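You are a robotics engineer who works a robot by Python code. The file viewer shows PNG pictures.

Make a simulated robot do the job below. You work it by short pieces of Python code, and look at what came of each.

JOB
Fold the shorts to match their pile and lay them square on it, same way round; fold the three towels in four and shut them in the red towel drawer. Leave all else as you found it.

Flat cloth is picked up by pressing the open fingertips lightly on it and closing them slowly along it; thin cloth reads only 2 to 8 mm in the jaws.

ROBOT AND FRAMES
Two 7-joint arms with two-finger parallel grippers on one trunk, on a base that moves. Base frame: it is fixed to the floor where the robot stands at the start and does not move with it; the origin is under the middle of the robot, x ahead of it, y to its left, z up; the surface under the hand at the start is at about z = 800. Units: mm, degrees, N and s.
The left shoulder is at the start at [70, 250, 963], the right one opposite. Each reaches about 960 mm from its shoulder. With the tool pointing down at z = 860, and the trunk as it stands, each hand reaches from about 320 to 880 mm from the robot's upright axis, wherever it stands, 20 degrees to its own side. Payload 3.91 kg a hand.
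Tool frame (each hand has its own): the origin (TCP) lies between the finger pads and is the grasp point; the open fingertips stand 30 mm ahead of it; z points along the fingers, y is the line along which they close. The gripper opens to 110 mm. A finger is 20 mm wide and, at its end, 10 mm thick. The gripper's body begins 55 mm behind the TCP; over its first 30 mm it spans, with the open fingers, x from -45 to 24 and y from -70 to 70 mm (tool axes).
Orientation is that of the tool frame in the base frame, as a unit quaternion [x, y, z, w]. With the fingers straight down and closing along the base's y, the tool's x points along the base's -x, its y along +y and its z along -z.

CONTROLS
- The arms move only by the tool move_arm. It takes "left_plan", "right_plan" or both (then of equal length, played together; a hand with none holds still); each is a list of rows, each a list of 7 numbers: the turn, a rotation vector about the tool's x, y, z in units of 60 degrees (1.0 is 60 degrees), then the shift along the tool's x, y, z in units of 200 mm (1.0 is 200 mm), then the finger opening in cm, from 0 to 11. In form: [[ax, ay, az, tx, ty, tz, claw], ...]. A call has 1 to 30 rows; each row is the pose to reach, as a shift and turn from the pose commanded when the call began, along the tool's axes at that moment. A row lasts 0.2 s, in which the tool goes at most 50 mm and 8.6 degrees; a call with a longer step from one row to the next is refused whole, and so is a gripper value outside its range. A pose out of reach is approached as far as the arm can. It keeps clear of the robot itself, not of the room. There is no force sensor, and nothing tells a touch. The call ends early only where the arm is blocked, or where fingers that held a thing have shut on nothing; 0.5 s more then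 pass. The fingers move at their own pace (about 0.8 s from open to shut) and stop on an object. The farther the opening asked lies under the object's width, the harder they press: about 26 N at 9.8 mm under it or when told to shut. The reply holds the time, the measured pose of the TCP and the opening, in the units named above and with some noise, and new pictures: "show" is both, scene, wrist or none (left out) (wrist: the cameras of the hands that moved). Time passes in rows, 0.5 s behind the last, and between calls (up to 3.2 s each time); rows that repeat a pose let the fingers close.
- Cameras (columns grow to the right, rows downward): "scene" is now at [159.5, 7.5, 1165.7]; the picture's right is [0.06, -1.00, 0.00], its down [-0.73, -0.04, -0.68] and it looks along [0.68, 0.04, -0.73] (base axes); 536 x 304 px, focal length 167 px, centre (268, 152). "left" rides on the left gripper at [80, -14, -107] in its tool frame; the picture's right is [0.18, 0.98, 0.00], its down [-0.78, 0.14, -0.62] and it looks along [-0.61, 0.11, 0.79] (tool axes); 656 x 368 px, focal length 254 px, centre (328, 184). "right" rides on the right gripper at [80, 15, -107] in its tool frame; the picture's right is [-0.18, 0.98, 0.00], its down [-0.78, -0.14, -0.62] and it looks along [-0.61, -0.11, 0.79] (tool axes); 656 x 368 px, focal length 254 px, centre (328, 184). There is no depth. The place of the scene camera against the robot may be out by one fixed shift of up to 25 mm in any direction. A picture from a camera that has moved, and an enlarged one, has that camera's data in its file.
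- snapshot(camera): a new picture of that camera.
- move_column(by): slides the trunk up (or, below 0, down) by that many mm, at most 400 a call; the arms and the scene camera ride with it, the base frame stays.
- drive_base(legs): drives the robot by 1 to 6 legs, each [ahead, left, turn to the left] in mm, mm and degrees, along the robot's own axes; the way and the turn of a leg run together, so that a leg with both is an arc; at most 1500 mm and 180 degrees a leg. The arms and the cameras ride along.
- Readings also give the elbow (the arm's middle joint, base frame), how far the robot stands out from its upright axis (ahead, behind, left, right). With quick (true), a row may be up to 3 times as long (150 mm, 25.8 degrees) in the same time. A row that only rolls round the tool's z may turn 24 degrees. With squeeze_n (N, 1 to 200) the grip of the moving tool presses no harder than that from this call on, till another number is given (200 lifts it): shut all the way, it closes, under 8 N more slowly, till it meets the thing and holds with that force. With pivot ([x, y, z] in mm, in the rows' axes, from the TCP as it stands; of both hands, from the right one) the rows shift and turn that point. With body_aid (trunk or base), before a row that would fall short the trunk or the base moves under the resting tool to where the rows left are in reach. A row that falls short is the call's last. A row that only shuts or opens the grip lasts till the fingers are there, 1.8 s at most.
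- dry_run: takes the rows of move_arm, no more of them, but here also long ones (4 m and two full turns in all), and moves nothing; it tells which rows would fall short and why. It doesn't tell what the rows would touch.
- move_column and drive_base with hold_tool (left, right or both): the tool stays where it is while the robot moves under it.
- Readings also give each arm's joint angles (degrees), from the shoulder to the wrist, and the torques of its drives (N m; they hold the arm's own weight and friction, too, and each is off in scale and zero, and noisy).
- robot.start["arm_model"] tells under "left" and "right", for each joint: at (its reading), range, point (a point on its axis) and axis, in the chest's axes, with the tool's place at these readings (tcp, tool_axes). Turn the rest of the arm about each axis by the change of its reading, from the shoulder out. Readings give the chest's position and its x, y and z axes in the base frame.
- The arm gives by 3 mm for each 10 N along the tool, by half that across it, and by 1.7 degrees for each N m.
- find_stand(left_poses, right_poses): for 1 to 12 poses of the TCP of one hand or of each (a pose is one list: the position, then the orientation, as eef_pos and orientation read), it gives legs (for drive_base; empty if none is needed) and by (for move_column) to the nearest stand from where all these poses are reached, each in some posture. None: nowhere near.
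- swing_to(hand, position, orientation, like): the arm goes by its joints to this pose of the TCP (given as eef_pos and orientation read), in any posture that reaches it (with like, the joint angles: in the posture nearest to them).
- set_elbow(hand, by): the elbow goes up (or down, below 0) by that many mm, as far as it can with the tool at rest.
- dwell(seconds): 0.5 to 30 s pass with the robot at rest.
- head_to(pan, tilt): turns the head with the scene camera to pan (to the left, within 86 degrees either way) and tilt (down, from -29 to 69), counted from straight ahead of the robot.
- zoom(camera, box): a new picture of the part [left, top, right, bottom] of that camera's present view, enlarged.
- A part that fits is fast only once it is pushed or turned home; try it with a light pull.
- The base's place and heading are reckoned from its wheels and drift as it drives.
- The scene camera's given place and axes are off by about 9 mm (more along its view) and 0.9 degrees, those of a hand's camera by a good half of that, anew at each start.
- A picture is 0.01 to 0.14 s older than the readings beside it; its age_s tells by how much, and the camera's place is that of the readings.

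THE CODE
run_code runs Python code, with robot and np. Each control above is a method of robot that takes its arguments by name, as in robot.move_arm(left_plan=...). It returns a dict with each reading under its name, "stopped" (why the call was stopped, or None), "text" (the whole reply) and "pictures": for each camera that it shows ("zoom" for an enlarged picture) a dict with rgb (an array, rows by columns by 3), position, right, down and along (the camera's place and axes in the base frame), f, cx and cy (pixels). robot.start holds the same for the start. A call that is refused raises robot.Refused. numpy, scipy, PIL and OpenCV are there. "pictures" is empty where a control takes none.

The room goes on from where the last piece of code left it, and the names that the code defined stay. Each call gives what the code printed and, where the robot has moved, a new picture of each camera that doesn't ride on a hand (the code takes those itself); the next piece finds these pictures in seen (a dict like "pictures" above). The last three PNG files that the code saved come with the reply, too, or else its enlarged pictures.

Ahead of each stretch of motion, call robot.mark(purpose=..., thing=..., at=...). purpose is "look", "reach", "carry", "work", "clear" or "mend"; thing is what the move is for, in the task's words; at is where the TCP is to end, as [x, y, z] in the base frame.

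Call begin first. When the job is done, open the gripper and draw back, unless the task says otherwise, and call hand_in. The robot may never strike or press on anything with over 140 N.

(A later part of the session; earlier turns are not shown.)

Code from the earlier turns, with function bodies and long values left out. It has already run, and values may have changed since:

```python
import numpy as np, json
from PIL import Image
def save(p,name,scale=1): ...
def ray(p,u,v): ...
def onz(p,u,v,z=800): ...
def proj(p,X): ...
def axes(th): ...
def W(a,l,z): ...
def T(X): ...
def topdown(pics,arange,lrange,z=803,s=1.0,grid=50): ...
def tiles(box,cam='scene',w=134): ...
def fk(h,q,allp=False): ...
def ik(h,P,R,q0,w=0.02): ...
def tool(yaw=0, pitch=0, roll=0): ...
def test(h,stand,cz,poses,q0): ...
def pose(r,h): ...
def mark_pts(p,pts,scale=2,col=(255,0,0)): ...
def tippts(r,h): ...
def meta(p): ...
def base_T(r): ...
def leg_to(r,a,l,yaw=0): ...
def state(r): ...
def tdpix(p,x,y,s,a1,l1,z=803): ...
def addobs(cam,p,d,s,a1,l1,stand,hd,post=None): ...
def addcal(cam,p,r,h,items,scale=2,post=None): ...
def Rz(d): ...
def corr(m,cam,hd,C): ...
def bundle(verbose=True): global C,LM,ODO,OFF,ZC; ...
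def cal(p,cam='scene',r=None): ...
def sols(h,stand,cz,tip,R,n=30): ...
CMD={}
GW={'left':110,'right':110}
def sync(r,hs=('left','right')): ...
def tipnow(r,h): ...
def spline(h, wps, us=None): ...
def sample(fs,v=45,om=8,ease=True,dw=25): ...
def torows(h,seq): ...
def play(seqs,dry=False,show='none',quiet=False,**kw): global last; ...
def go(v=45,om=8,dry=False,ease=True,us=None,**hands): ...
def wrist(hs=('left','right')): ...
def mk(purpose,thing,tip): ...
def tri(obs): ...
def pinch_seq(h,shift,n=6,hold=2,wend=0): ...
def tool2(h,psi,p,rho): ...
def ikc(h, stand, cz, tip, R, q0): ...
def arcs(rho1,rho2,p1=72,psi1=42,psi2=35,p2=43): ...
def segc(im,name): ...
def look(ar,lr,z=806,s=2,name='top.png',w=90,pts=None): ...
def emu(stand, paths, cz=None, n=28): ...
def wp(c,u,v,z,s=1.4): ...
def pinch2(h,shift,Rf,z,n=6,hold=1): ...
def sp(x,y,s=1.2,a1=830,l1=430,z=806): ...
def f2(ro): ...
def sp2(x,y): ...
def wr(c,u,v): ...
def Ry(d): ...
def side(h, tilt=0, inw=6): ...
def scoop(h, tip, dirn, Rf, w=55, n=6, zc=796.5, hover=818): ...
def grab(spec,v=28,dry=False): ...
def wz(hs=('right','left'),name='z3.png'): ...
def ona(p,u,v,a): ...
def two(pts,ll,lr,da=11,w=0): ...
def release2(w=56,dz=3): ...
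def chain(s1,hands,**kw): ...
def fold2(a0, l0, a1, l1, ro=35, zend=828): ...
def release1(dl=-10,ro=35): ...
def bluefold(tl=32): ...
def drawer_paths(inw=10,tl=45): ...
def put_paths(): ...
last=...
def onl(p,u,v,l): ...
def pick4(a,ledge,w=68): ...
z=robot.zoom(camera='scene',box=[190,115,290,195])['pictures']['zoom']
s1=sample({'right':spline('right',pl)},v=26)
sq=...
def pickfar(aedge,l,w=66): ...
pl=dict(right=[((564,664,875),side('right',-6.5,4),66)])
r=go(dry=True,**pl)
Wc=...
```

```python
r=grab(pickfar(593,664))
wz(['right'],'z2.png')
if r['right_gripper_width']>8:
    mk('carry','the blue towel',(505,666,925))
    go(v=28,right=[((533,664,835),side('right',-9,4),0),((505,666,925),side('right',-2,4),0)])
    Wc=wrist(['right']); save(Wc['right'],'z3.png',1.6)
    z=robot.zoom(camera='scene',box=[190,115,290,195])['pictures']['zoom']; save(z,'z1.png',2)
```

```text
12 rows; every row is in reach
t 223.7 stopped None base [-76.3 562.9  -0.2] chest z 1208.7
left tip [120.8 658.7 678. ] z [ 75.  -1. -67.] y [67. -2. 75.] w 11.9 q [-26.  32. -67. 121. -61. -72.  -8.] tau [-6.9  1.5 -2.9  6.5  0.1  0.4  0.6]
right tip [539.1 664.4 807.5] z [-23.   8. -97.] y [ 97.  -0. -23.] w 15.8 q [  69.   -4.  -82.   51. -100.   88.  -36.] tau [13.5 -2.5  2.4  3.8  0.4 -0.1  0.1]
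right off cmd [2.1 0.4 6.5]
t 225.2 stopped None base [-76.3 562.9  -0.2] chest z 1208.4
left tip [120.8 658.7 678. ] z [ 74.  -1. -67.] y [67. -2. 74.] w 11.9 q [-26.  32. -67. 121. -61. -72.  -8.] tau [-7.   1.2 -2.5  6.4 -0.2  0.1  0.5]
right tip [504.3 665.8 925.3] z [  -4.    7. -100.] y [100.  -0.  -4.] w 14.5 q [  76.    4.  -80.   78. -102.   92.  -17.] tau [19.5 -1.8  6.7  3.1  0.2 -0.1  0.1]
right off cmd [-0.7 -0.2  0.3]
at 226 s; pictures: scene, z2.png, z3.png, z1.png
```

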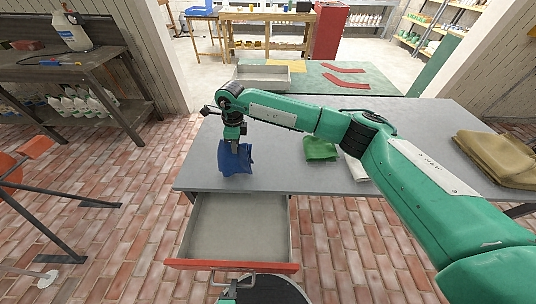

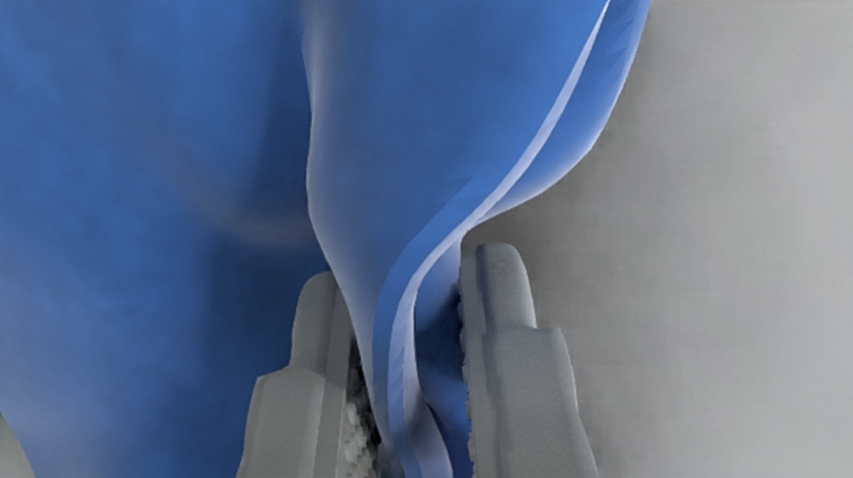

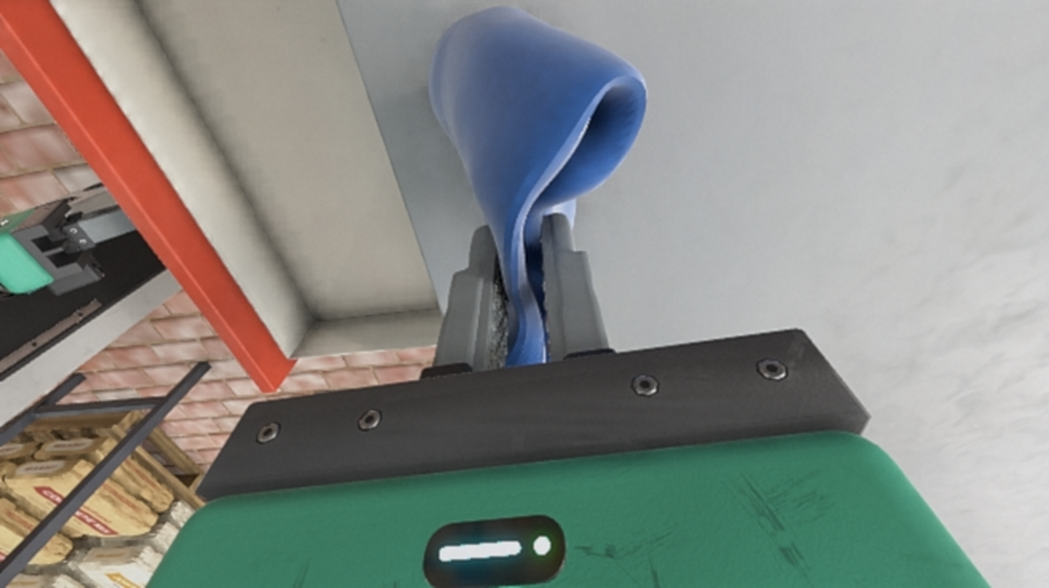

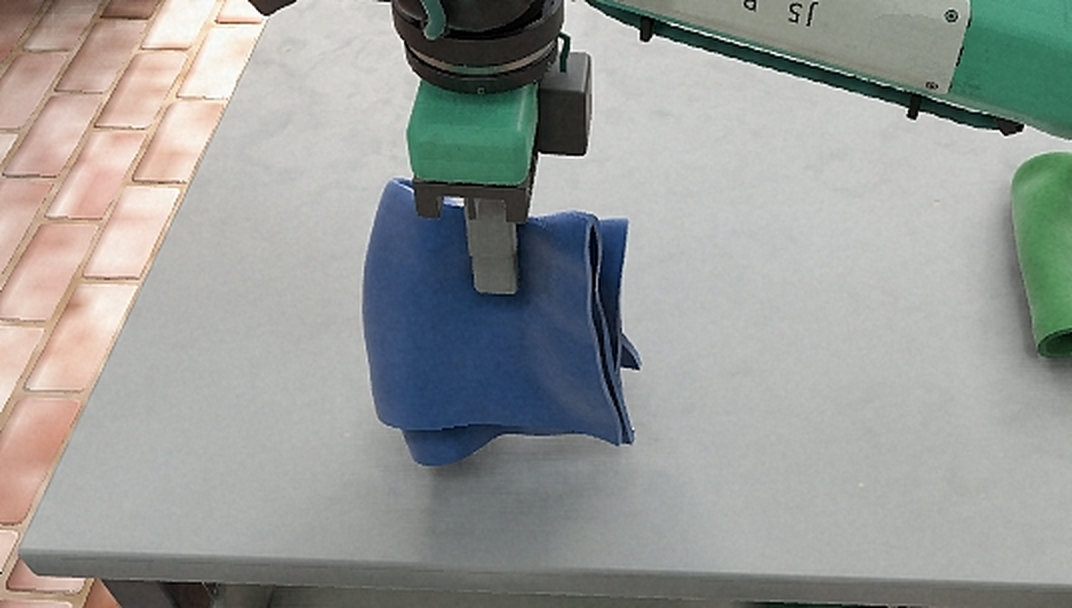

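```python
print(CMD, GW)
r=robot.snapshot(camera='scene')
save(r['pictures']['scene'],'sc.png',2)
```

```text
{'left': (array([120.9, 657.9, 677.5]), array([[ 0. ,  0.7,  0.7],
       [ 1. , -0. , -0. ],
       [-0. ,  0.7, -0.7]])), 'right': (array([505., 666., 925.]), array([[ 0. ,  1. , -0. ],
       [ 1. ,  0. ,  0.1],
       [ 0.1, -0. , -1. ]]))} {'left': 0.0, 'right': 0.0}
at 228 s; pictures: sc.png
```

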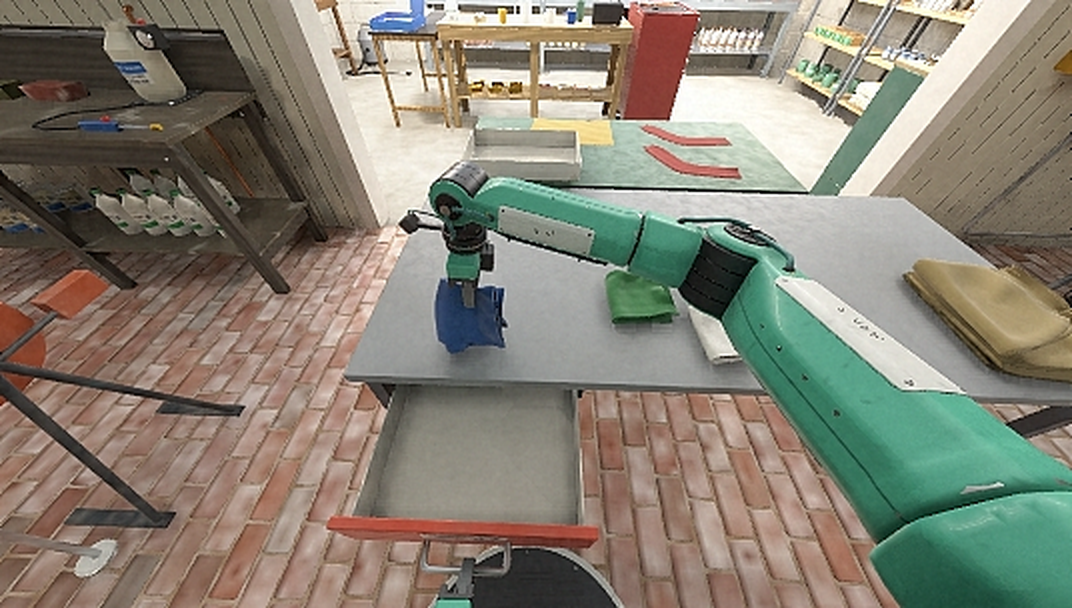

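```python
z=robot.zoom(camera='scene',box=[200,110,290,190])['pictures']['zoom']
save(z,'z1.png',1)
zc=cal(z)
print(z['rgb'].shape)
R_in=tool(0,4,0)
wps=[((345,655,918),tool(-30,2,0),None),((290,648,850),R_in,None),((286,655,768),R_in,None),((286,700,728),R_in,None),((286,738,695),R_in,None),((286,755,680),R_in,None)]
r=go(v=40,dry=True,right=wps)
```

```text
(304, 536, 3)
18 rows; every row is in reach
at 228 s; pictures: scene, z1.png
```

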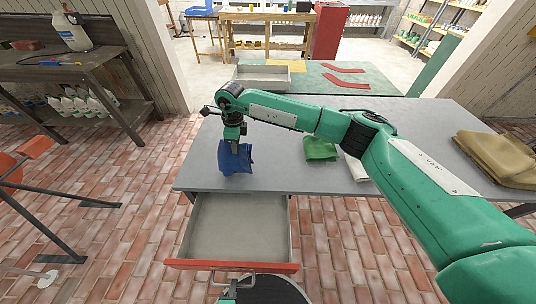

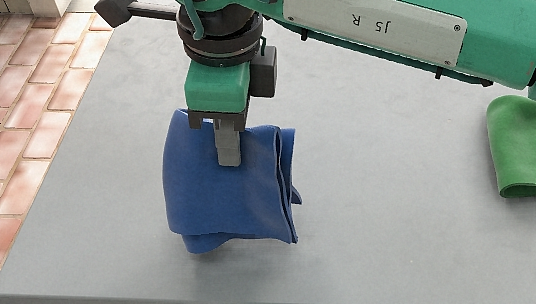

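```python
for n,(u,v) in dict(tip=(229,166),left=(163,170),right=(296,180),botl=(188,252),botr=(297,243),topl=(180,110),topr=(294,128)).items():
    print(n, ona(zc,u,v,508))
```

```text
tip [508.  675.5 907. ]
left [508.  744.6 899.1]
right [508.  608.  886.4]
botl [508.  746.4 746.8]
botr [508.  613.2 769.6]
topl [508.  710.6 985.5]
topr [508.  605.7 964.1]
at 228 s; pictures: none, as the robot has not moved
```

```python
wps=[((345,660,918),tool(-30,2,0),None),((292,660,850),R_in,None),((287,668,768),R_in,None),((287,706,726),R_in,None),((287,738,696),R_in,None),((287,752,681),R_in,None)]
mk('carry','blue towel',wps[-1][0])
r=go(v=36,right=wps)
p=wrist(['right'])['right']; save(p,'w.png',1.5)
z=robot.zoom(camera='scene',box=[165,170,305,275])['pictures']['zoom']; save(z,'z1.png',1.5)
```

```text
t 232.2 stopped None base [-76.3 562.9  -0.2] chest z 1207.9
left tip [120.8 658.7 678. ] z [ 75.  -1. -67.] y [67. -2. 75.] w 11.9 q [-26.  32. -67. 121. -61. -72.  -8.] tau [-6.8  2.1 -2.4  6.7  0.1  0.3  0.5]
right tip [286.5 751.7 681.8] z [   7.   -0. -100.] y [ -0. 100.  -0.] w 13.0 q [  60.  -10. -109.   83. -122.   76.  -77.] tau [13.8 -4.9  5.6  5.1 -0.1 -0.3  0. ]
right off cmd [-0.5 -0.3  0.8]
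at 233 s; pictures: scene, w.png, z1.png
```

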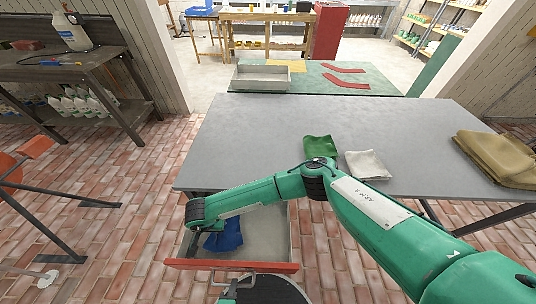

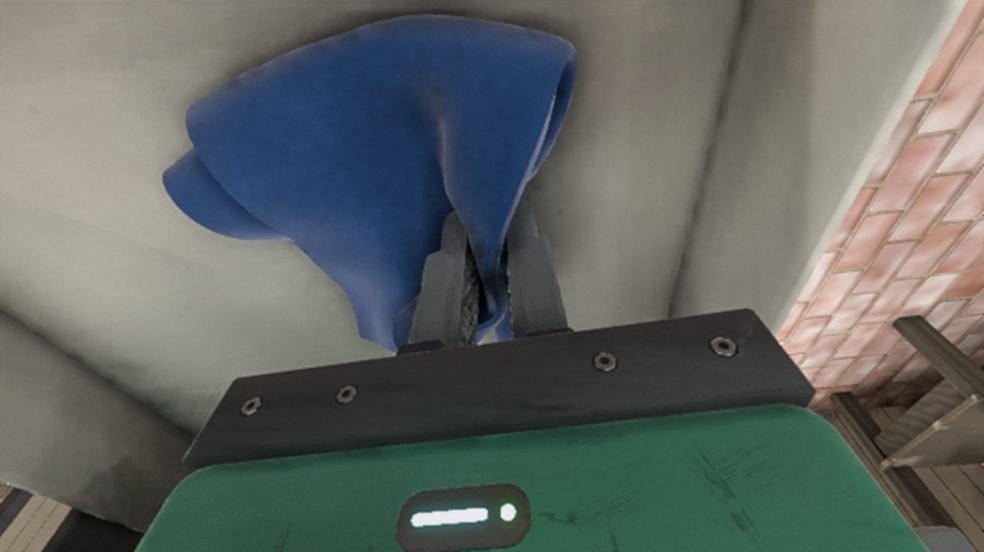

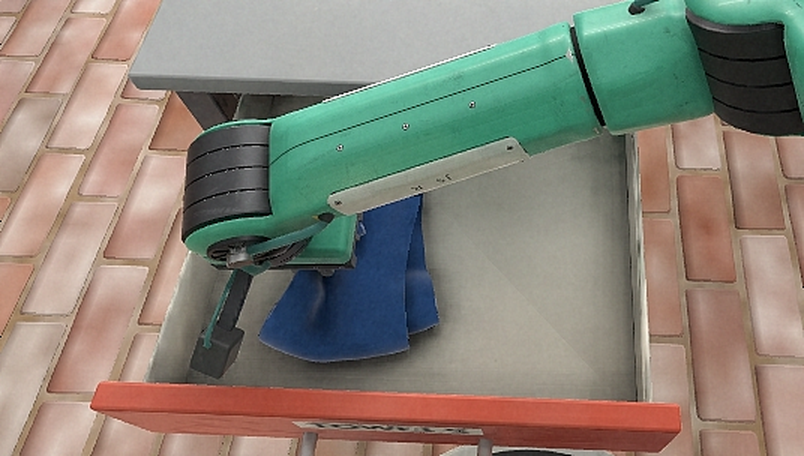

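```python
def tryp(stand,aedge,l,cz=None):
    return emu(stand,{'right':[((400,600,900),tool(-40,0,0),60),((aedge-26,l,875),side('right',-6.5,4),66),((aedge-26,l,801),side('right',-6.5,4),66),((aedge-56,l,801),side('right',-13.5,4),0),((aedge-70,l,925),side('right',-4,4),0)]},cz=cz)
b=base_T(last)
tryp(b[:2],702,292); tryp(b[:2],603,105)
for da in (40,80):
    tryp((b[0]+da,b[1]),702,292)
tryp(b[:2],702,292,cz=1120)
print(last['text'])
```

```text
[-76.3 562.9] rows per waypoint 6 : every row is in reach
[-76.3 562.9] rows per waypoint 6 : every row is in reach
(np.float64(-36.29155038078969), np.float64(562.9491711873243)) rows per waypoint 6 : every row is in reach
(np.float64(3.708449619210313), np.float64(562.9491711873243)) rows per waypoint 6 : every row is in reach
[-76.3 562.9] rows per waypoint 6 : every row is in reach
t: 232.2
left_eef_pos: [458.6, 483.3, 698.0]
left_orientation: [0.815, 0.411, 0.19, 0.362]
left_gripper_width: 11.9
left_joint angles: [-25.6, 32.2, -67.3, 121.3, -60.7, -71.6, -8.0]
left_joint torques: [-6.75, 2.07, -2.44, 6.69, 0.07, 0.32, 0.54]
left_elbow: [454.1, 913.0, 891.1]
right_eef_pos: [664.2, 452.7, 711.7]
right_orientation: [0.3, 0.953, -0.012, 0.033]
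right_gripper_width: 13.0
right_joint angles: [60.3, -10.5, -109.4, 82.6, -122.4, 75.6, -77.2]
right_joint torques: [13.75, -4.92, 5.62, 5.12, -0.06, -0.31, 0.02]
right_elbow: [496.1, 142.0, 1010.0]
right joints allow a turn about the tool's z of: [190.0, -100.0]
trunk travel left (down, up): [-644.0, 296.0]
robot x, y, heading: [260.4, 504.9, -35.2]
stands out: [490.0, 290.0, 520.0, 320.0]
chest position: [258.5, 505.1, 1207.9]
chest axes: [[0.8176, -0.5758, -0.0017], [0.5758, 0.8176, -0.0012], [0.0021, 0.0, 1.0]]
head pan, tilt: [0.0, 49.0]
at 237 s; pictures: scene
```

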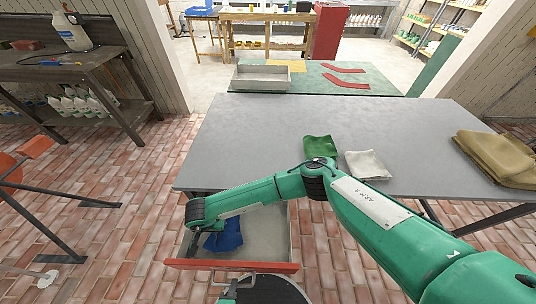

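```python
wps=[((287,762,683),None,40),((287,778,692),None,50),((287,790,725),None,50),((295,785,790),None,56),((330,740,860),tool(-12,3,0),60)]
mk('clear','blue towel',wps[-1][0])
sq=sample({'right':spline('right',wps[:3])},v=14,dw=14,ease=False)
sq=chain(sq,{'right':wps[3:]},v=42,ease=False)
r=play(sq,dry=True)
if 'every row' in r['text']: r=play(sq)
p=wrist(['right'])['right']; save(p,'w.png',1.5)
z=robot.zoom(camera='scene',box=[165,170,305,275])['pictures']['zoom']; save(z,'z1.png',1.5)
```

```text
11 rows; every row is in reach
t 239.8 stopped None base [-76.3 562.9  -0.1] chest z 1208.1
left tip [120.6 658.8 677.9] z [ 75.  -1. -67.] y [67. -2. 75.] w 11.9 q [-26.  32. -67. 121. -61. -72.  -8.] tau [-6.4  2.4 -2.4  6.4  0.1  0.3  0.6]
right tip [329.8 740.  860.5] z [   5.   -1. -100.] y [21. 98. -0.] w 60.1 q [  72.   -6.  -93.   94. -111.   91.  -68.] tau [15.8 -2.4  6.2  3.7  0.  -0.1  0. ]
right off cmd [-0.2 -0.   0.5]
at 240 s; pictures: scene, w.png, z1.png
```

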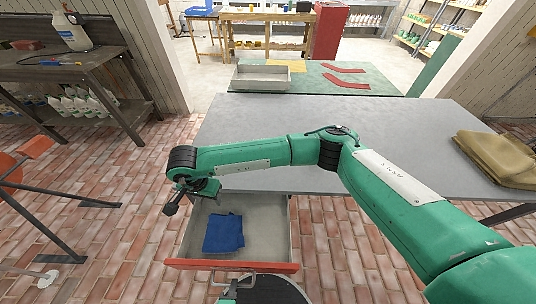

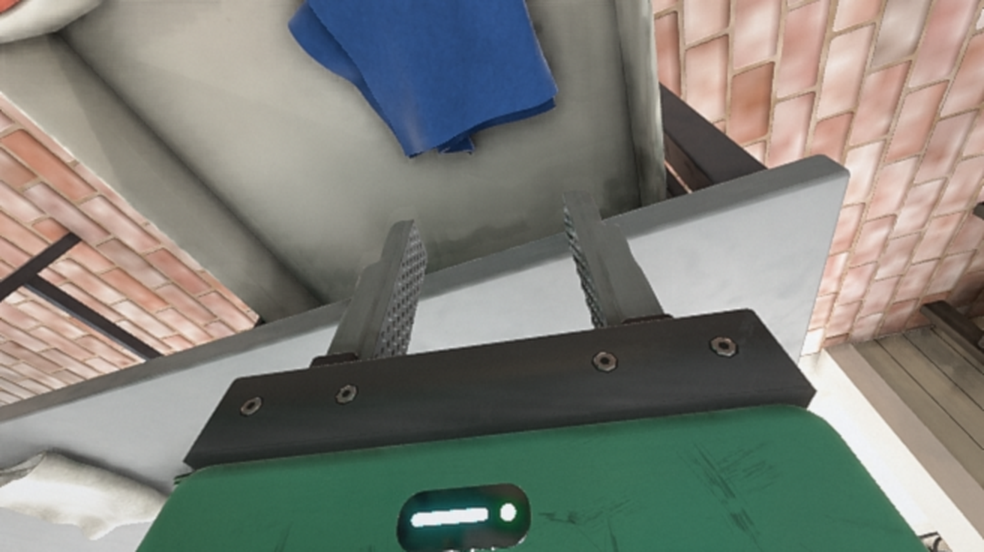

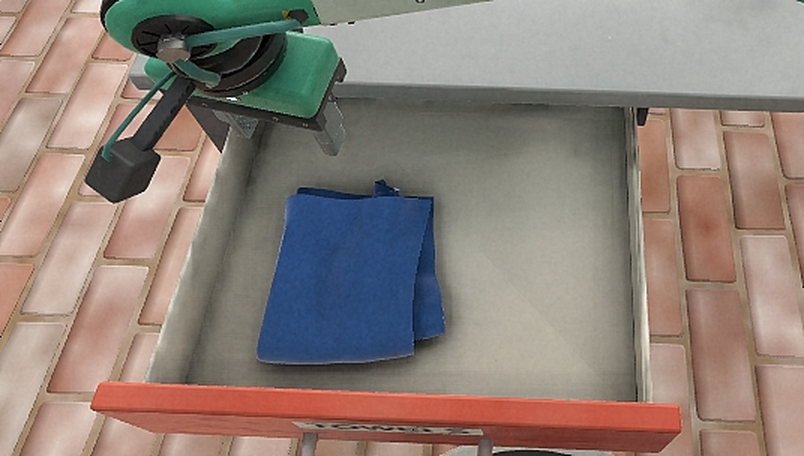

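```python
z=robot.zoom(camera='scene',box=[195,200,255,260])['pictures']['zoom']; save(z,'z1.png',2)
pp=look((170,420),(440,870),z=670,s=2)
z=robot.zoom(camera='right',box=[180,0,400,124])['pictures']['zoom']; save(z,'z2.png',1.5)
```

```text
at 240 s; pictures: z1.png, top.png, z2.png
```

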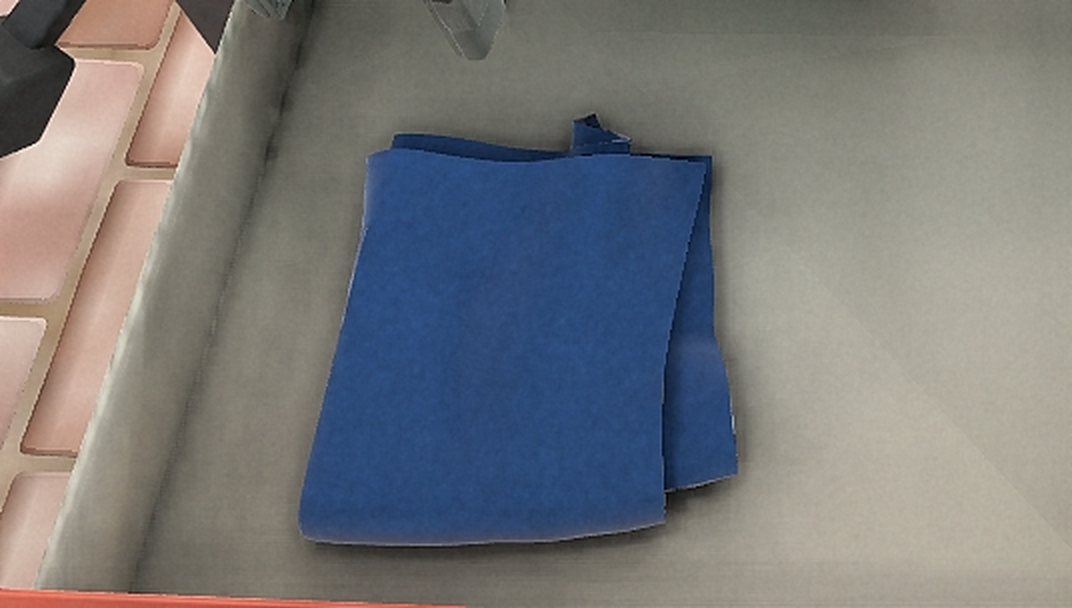

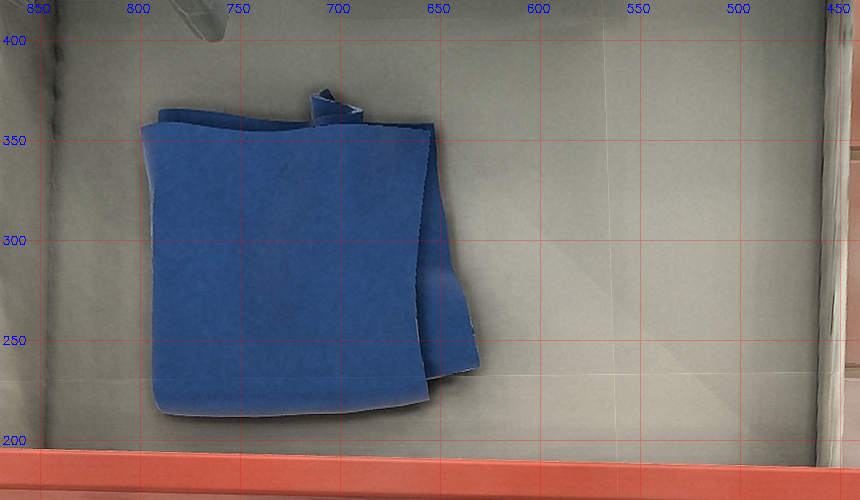

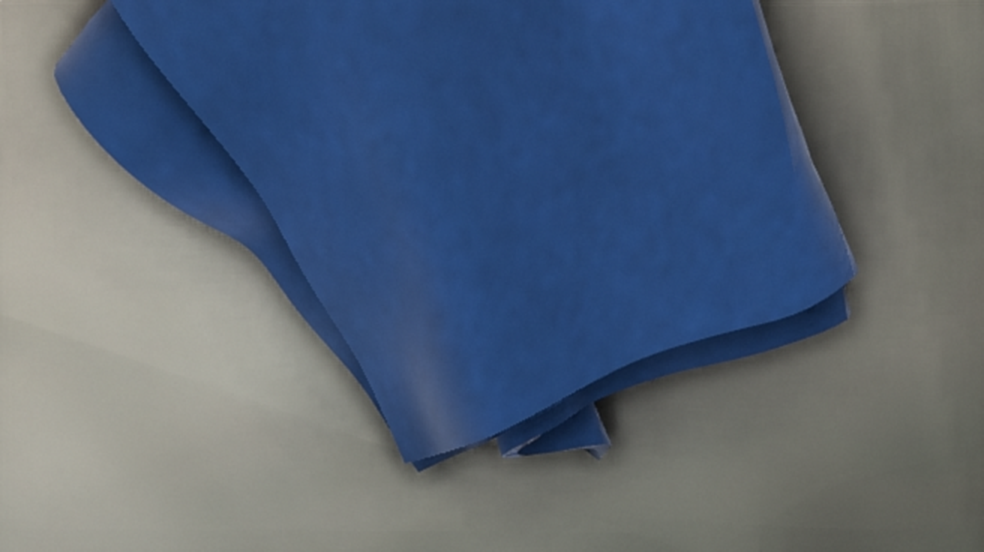

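```python
def gam(im,g=0.6): return (255*(np.asarray(im)/255.)**g).astype(np.uint8)
za=robot.zoom(camera='right',box=[255,65,365,127])['pictures']['zoom']; Image.fromarray(gam(za['rgb'])).resize((1312,736),Image.LANCZOS).save('z1.png')
zb=robot.zoom(camera='scene',box=[222,205,252,222])['pictures']['zoom']; Image.fromarray(gam(zb['rgb'])).resize((1072,608),Image.LANCZOS).save('z2.png')
zl=robot.snapshot(camera='left')['pictures']['left']; save(zl,'w.png',1.2)
import os; print(os.listdir('.'))
```

```text
['now.json', '.link', '.new', 'top.png', '.mark', 'scene.png', 'top2.png', 'sc.png', 'w.png', '.shown', 'z3.png', 'z1.png', 'printed.txt', 'left.png', 'pics', 'z2.png', 'right.png']
at 240 s; pictures: z1.png, z2.png, w.png
```

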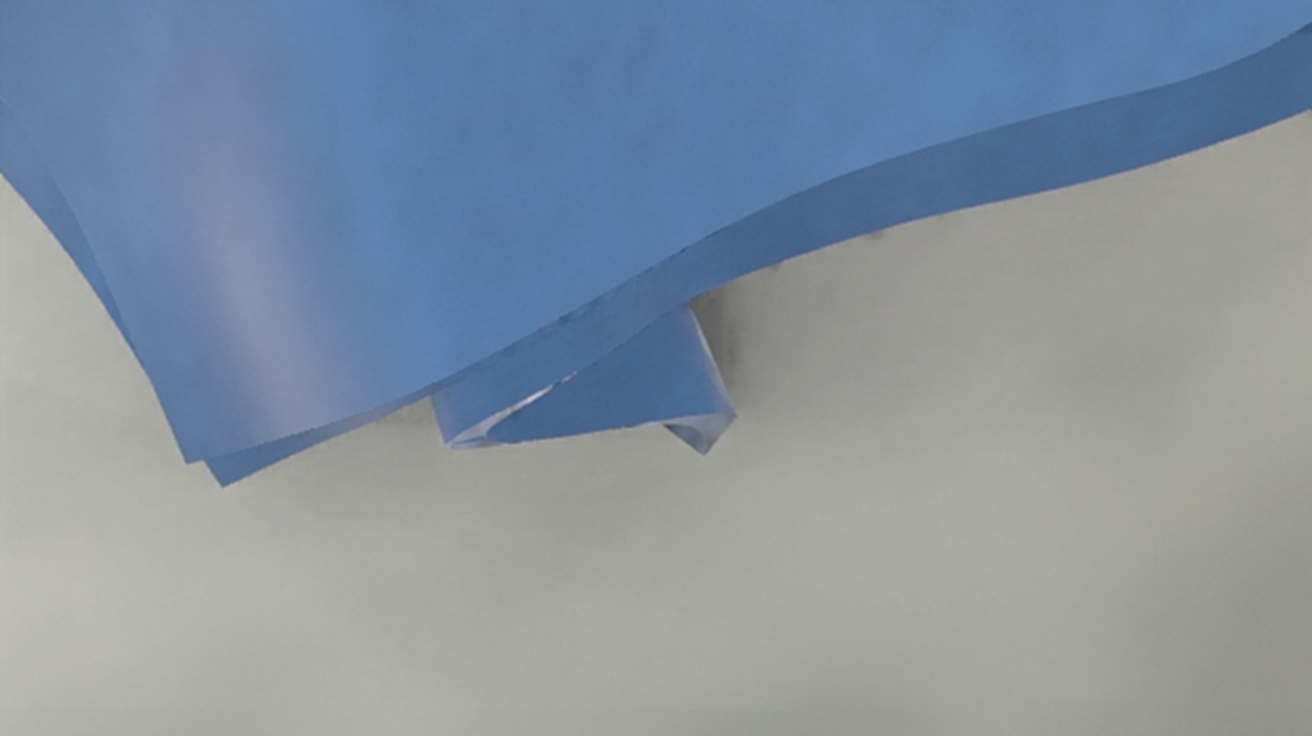

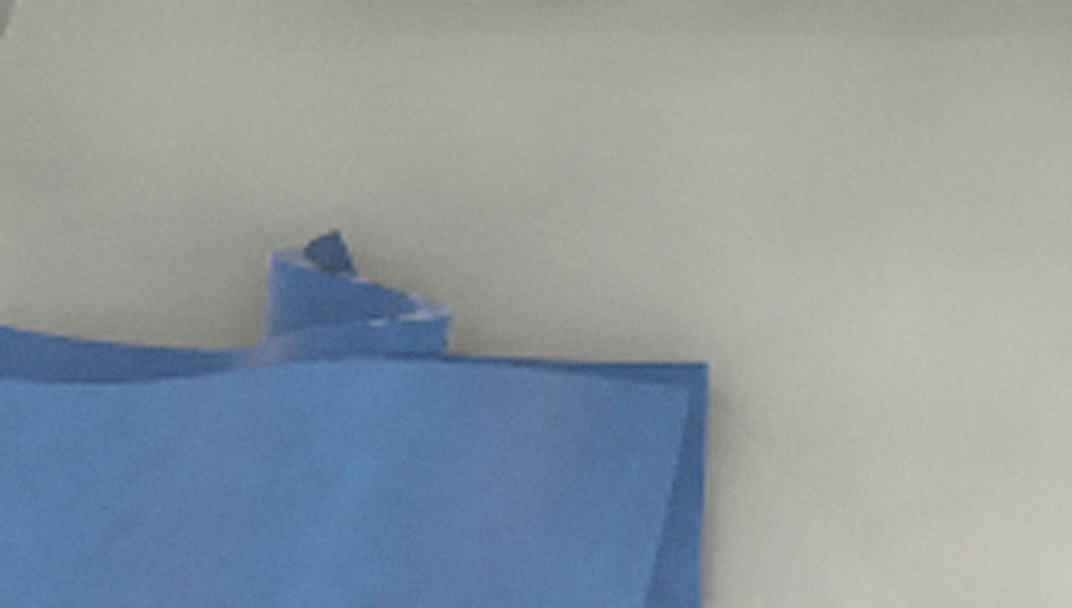

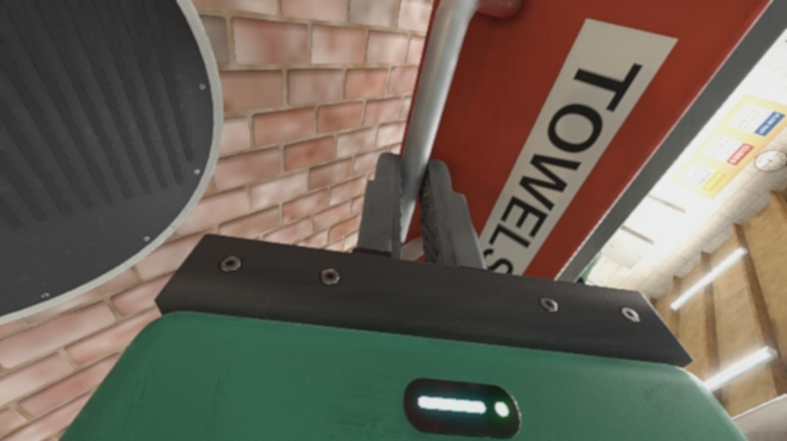

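```python
Image.fromarray(gam(zc['rgb'][90:270,150:320])).resize((850,900),Image.LANCZOS).save('z1.png')
ims=[Image.open(n) for n in ['z3.png','top2.png']]
print([i.size for i in ims])
ims[0].save('z2.png')
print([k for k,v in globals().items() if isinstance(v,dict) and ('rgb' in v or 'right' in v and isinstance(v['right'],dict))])
```

```text
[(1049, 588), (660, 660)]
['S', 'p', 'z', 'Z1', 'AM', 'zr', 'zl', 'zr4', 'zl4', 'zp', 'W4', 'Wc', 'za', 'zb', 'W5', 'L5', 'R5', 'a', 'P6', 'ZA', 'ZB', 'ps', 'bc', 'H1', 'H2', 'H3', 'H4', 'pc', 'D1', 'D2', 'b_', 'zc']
at 240 s; pictures: z1.png, z2.png
```

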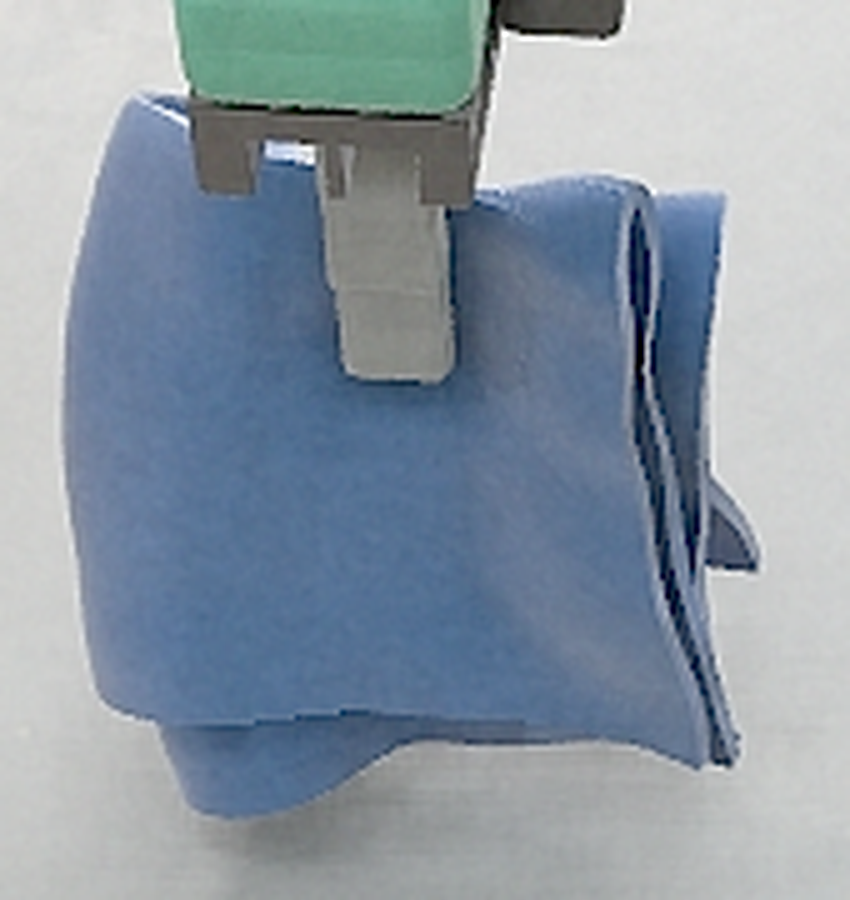

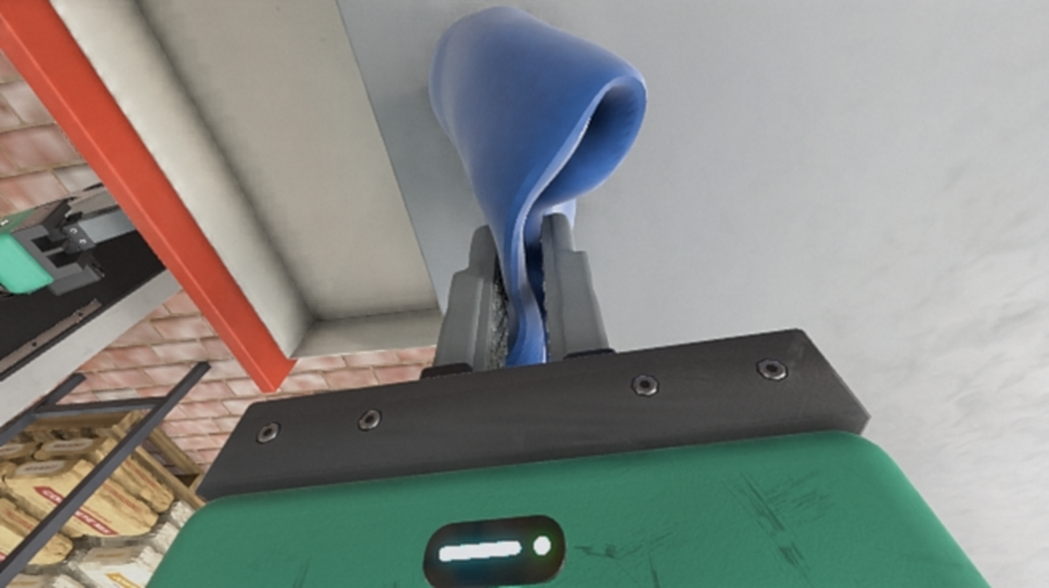

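```python
ZAc=cal(za,'right'); ZBc=cal(zb)
print(za['rgb'].shape, zb['rgb'].shape)
sa=za['rgb'].shape[1]/1312; sb=zb['rgb'].shape[1]/1072
pts={'corner':((704,455),(337,231)),'lowfold':((736,416),(273,254)),'upfold':((450,447),(451,316)),'A corner':((187,463),(690,388)),'B corner':((223,487),(708,364))}
for n,(pa,pb) in pts.items():
    print(n,tri([(ZAc,pa[0]*sa,pa[1]*sa),(ZBc,pb[0]*sb,pb[1]*sb)]), 'wrist z665',onz(ZAc,pa[0]*sa,pa[1]*sa,665),'scene',onz(ZBc,pb[0]*sb,pb[1]*sb,665))
```

```text
(368, 656, 3) (304, 536, 3)
corner (array([375.1, 706.5, 669. ]), [array([1.7, 4.8]), array([-0.6,  4.2])]) wrist z665 [712.4 362.8 665. ] scene [715.3 362.7 665. ]
lowfold (array([369. , 713.1, 676.7]), [array([1.2, 3.5]), array([-0.5,  3. ])]) wrist z665 [713.1 368.7 665. ] scene [717.3 371.5 665. ]
upfold (array([356.6, 685.7, 687.4]), [array([1.4, 4.2]), array([-0.6,  3.6])]) wrist z665 [687.7 348.1 665. ] scene [695.7 355.1 665. ]
A corner (array([351.8, 654.6, 675. ]), [array([1.8, 5.1]), array([-0.7,  4.5])]) wrist z665 [663.4 330.4 665. ] scene [668.5 332.7 665. ]
B corner (array([358.6, 653.7, 666.2]), [array([1.5, 4.3]), array([-0.6,  3.8])]) wrist z665 [668.1 330.  665. ] scene [670.  329.1 665. ]
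at 240 s; pictures: none, as the robot has not moved
```

```python
Rm=tool(0,20,0)
wps=[((338,716,795),tool(0,6,0),36),((355,710,735),tool(0,13,0),32)]
full=wps+[((366,709,688),Rm,30),((373,709,666.5),Rm,30),((374,657,668),Rm,0)]
r=go(v=40,dry=True,right=full)
if 'every row' in r['text']:
    mk('mend','blue towel',(373,709,666.5))
    r=go(v=40,right=wps)
    p=wrist(['right'])['right']; save(p,'w.png',1.5)
    za2=robot.zoom(camera='right',box=[250,70,410,160])['pictures']['zoom']; Image.fromarray(gam(za2['rgb'])).resize((1312,736),Image.LANCZOS).save('z1.png')
```

```text
8 rows; every row is in reach
t 241.3 stopped None base [-76.3 562.9  -0.1] chest z 1209.0
left tip [120.7 658.9 677.9] z [ 74.  -1. -67.] y [67. -2. 74.] w 11.9 q [-26.  32. -67. 121. -61. -72.  -8.] tau [-6.6  1.9 -2.5  6.2  0.   0.2  0.5]
right tip [355.3 709.3 734.5] z [ 22.  -0. -97.] y [  0. 100.  -0.] w 31.9 q [  66.   -4. -107.   91. -128.   79.  -77.] tau [15.5 -3.5  5.9  4.2 -0.3 -0.   0.1]
right off cmd [ 0.3 -0.7 -0.5]
at 241 s; pictures: scene, w.png, z1.png
```

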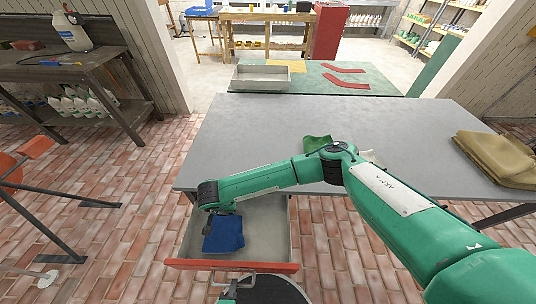

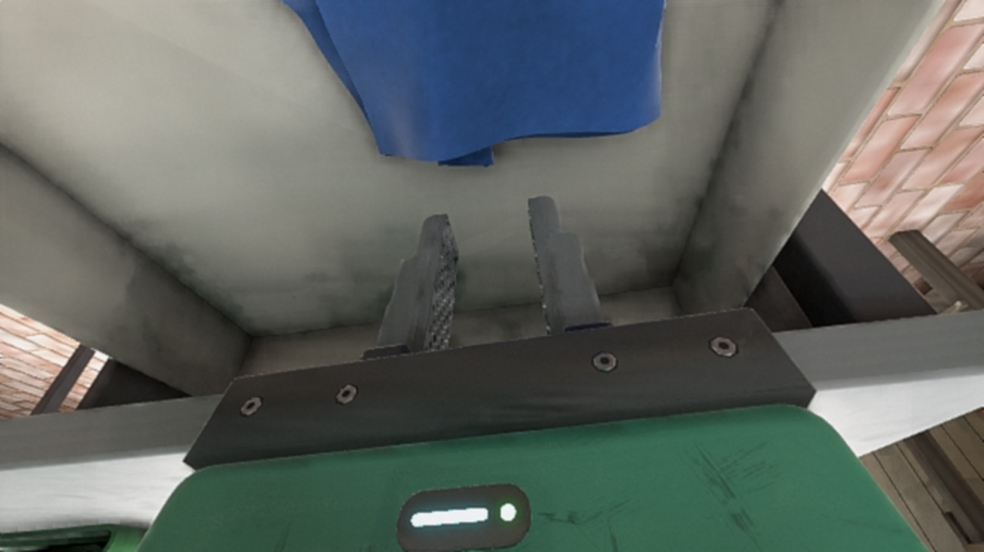

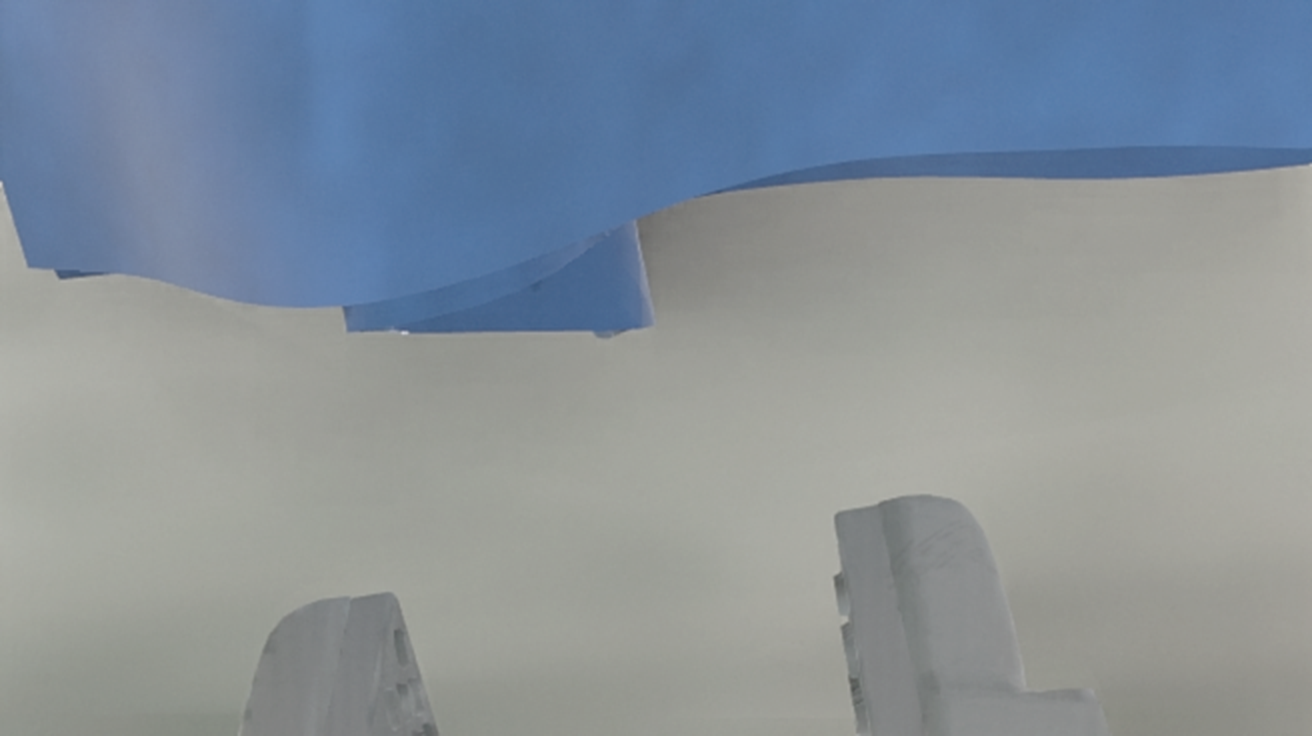

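```python
ZA2=cal(za2,'right')
p2={'corner':(603,339),'lowfold':(652,325),'upfold':(347,331),'A corner':(28,267),'B corner':(61,279)}
for n,(pa,pb) in pts.items():
    print(n,tri([(ZAc,pa[0]*sa,pa[1]*sa),(ZA2,p2[n][0]*sa,p2[n][1]*sa)]), tri([(ZAc,pa[0]*sa,pa[1]*sa),(ZA2,p2[n][0]*sa,p2[n][1]*sa),(ZBc,pb[0]*sb,pb[1]*sb)])[0])
print('tips',T(onz(ZA2,390*sa,592*sa,732.5)),T(onz(ZA2,836*sa,513*sa,732.5)))
for u,v in [(900,378),(100,462)]: print('table top edge',T(onz(p,u/1.5,v/1.5,800)))
for u,v in [(900,325),(100,408)]: print('table low edge',T(onz(p,u/1.5,v/1.5,772)))
print('floor-back corners',[T(onz(p,u/1.5,v/1.5,663)) for u,v in [(250,337),(672,285),(0,140),(775,0)]])
```

```text
corner (array([375.4, 705.7, 665.3]), [array([-0.6,  0.6]), array([ 0.6, -0.5])]) [375.5 706.2 666.9]
lowfold (array([370.5, 711.7, 671.2]), [array([-1.4,  1.6]), array([ 1.7, -1.4])]) [369.3 712.6 674.9]
upfold (array([357.4, 684.1, 682.9]), [array([-1.7,  1.3]), array([ 2.1, -1.1])]) [356.5 685.2 686.3]
A corner (array([351.8, 653.1, 671.6]), [array([-1.7,  0.8]), array([ 2.1, -0.6])]) [351.5 654.2 674.2]
B corner (array([358.5, 652.6, 663.6]), [array([-1.3,  0.7]), array([ 1.6, -0.5])]) [358.4 653.4 665.6]
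tips [347.4 692.1 732.5] [346.8 726.  732.5]
table top edge [400.9 850.7 800. ]
table top edge [403.4 514.5 800. ]
table low edge [416.8 878.6 772. ]
table low edge [405.4 493.3 772. ]
floor-back corners [array([516.6, 456.2, 663. ]), array([523.6, 838.5, 663. ]), array([311.1, 463.6, 663. ]), array([319.1, 842.2, 663. ])]
at 241 s; pictures: none, as the robot has not moved
```

```python
mk('mend','blue towel',(373,657,667))
sq=sample({'right':spline('right',[((365,709,690),Rm,30),((372.5,709,666),Rm,30)])},v=24)
cl=[(np.array([372.5,709-6*u,666.]),Rm,30*(1-u)) for u in (0.33,0.66,1,1)]
sq['right']+=cl
r=play(sq)
if r['right_gripper_width']>1.0:
    r=go(v=16,right=[((373,680,667),None,0),((373,657,668),None,0)])
p=wrist(['right'])['right']; save(p,'w.png',1.5)
za3=robot.zoom(camera='right',box=[230,60,450,184])['pictures']['zoom']; Image.fromarray(gam(za3['rgb'])).resize((1312,736),Image.LANCZOS).save('z1.png')
z=robot.zoom(camera='scene',box=[195,200,255,260])['pictures']['zoom']; save(z,'z2.png',2)
```

```text
t 243.1 stopped None base [-76.3 562.9  -0.1] chest z 1209.0
left tip [120.7 658.9 677.9] z [ 74.  -1. -67.] y [67. -2. 74.] w 11.9 q [-26.  32. -67. 121. -61. -72.  -8.] tau [-6.9  1.8 -2.4  6.2 -0.1  0.1  0.5]
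right tip [372.4 703.4 666. ] z [ 34.   0. -94.] y [  0. 100.   0.] w 4.0 q [  62.   -5. -113.   84. -138.   73.  -73.] tau [14.7 -3.9  5.5  4.4 -0.2 -0.1  0. ]
right off cmd [-0.1  0.4 -0. ]
t 244.2 stopped None base [-76.3 562.9  -0.1] chest z 1208.9
left tip [120.7 658.9 677.9] z [ 74.  -1. -67.] y [67. -2. 74.] w 11.9 q [-26.  32. -67. 121. -61. -71.  -8.] tau [-6.8  1.6 -2.4  6.3 -0.1  0.2  0.5]
right tip [373.1 656.9 667.5] z [ 34.   0. -94.] y [  0. 100.   0.] w 4.0 q [  64.    1. -115.   91. -140.   73.  -72.] tau [14.8 -3.3  5.7  4.3 -0.2 -0.1  0.1]
right off cmd [ 0.1 -0.1 -0.5]
at 244 s; pictures: scene, w.png, z1.png, z2.png
```

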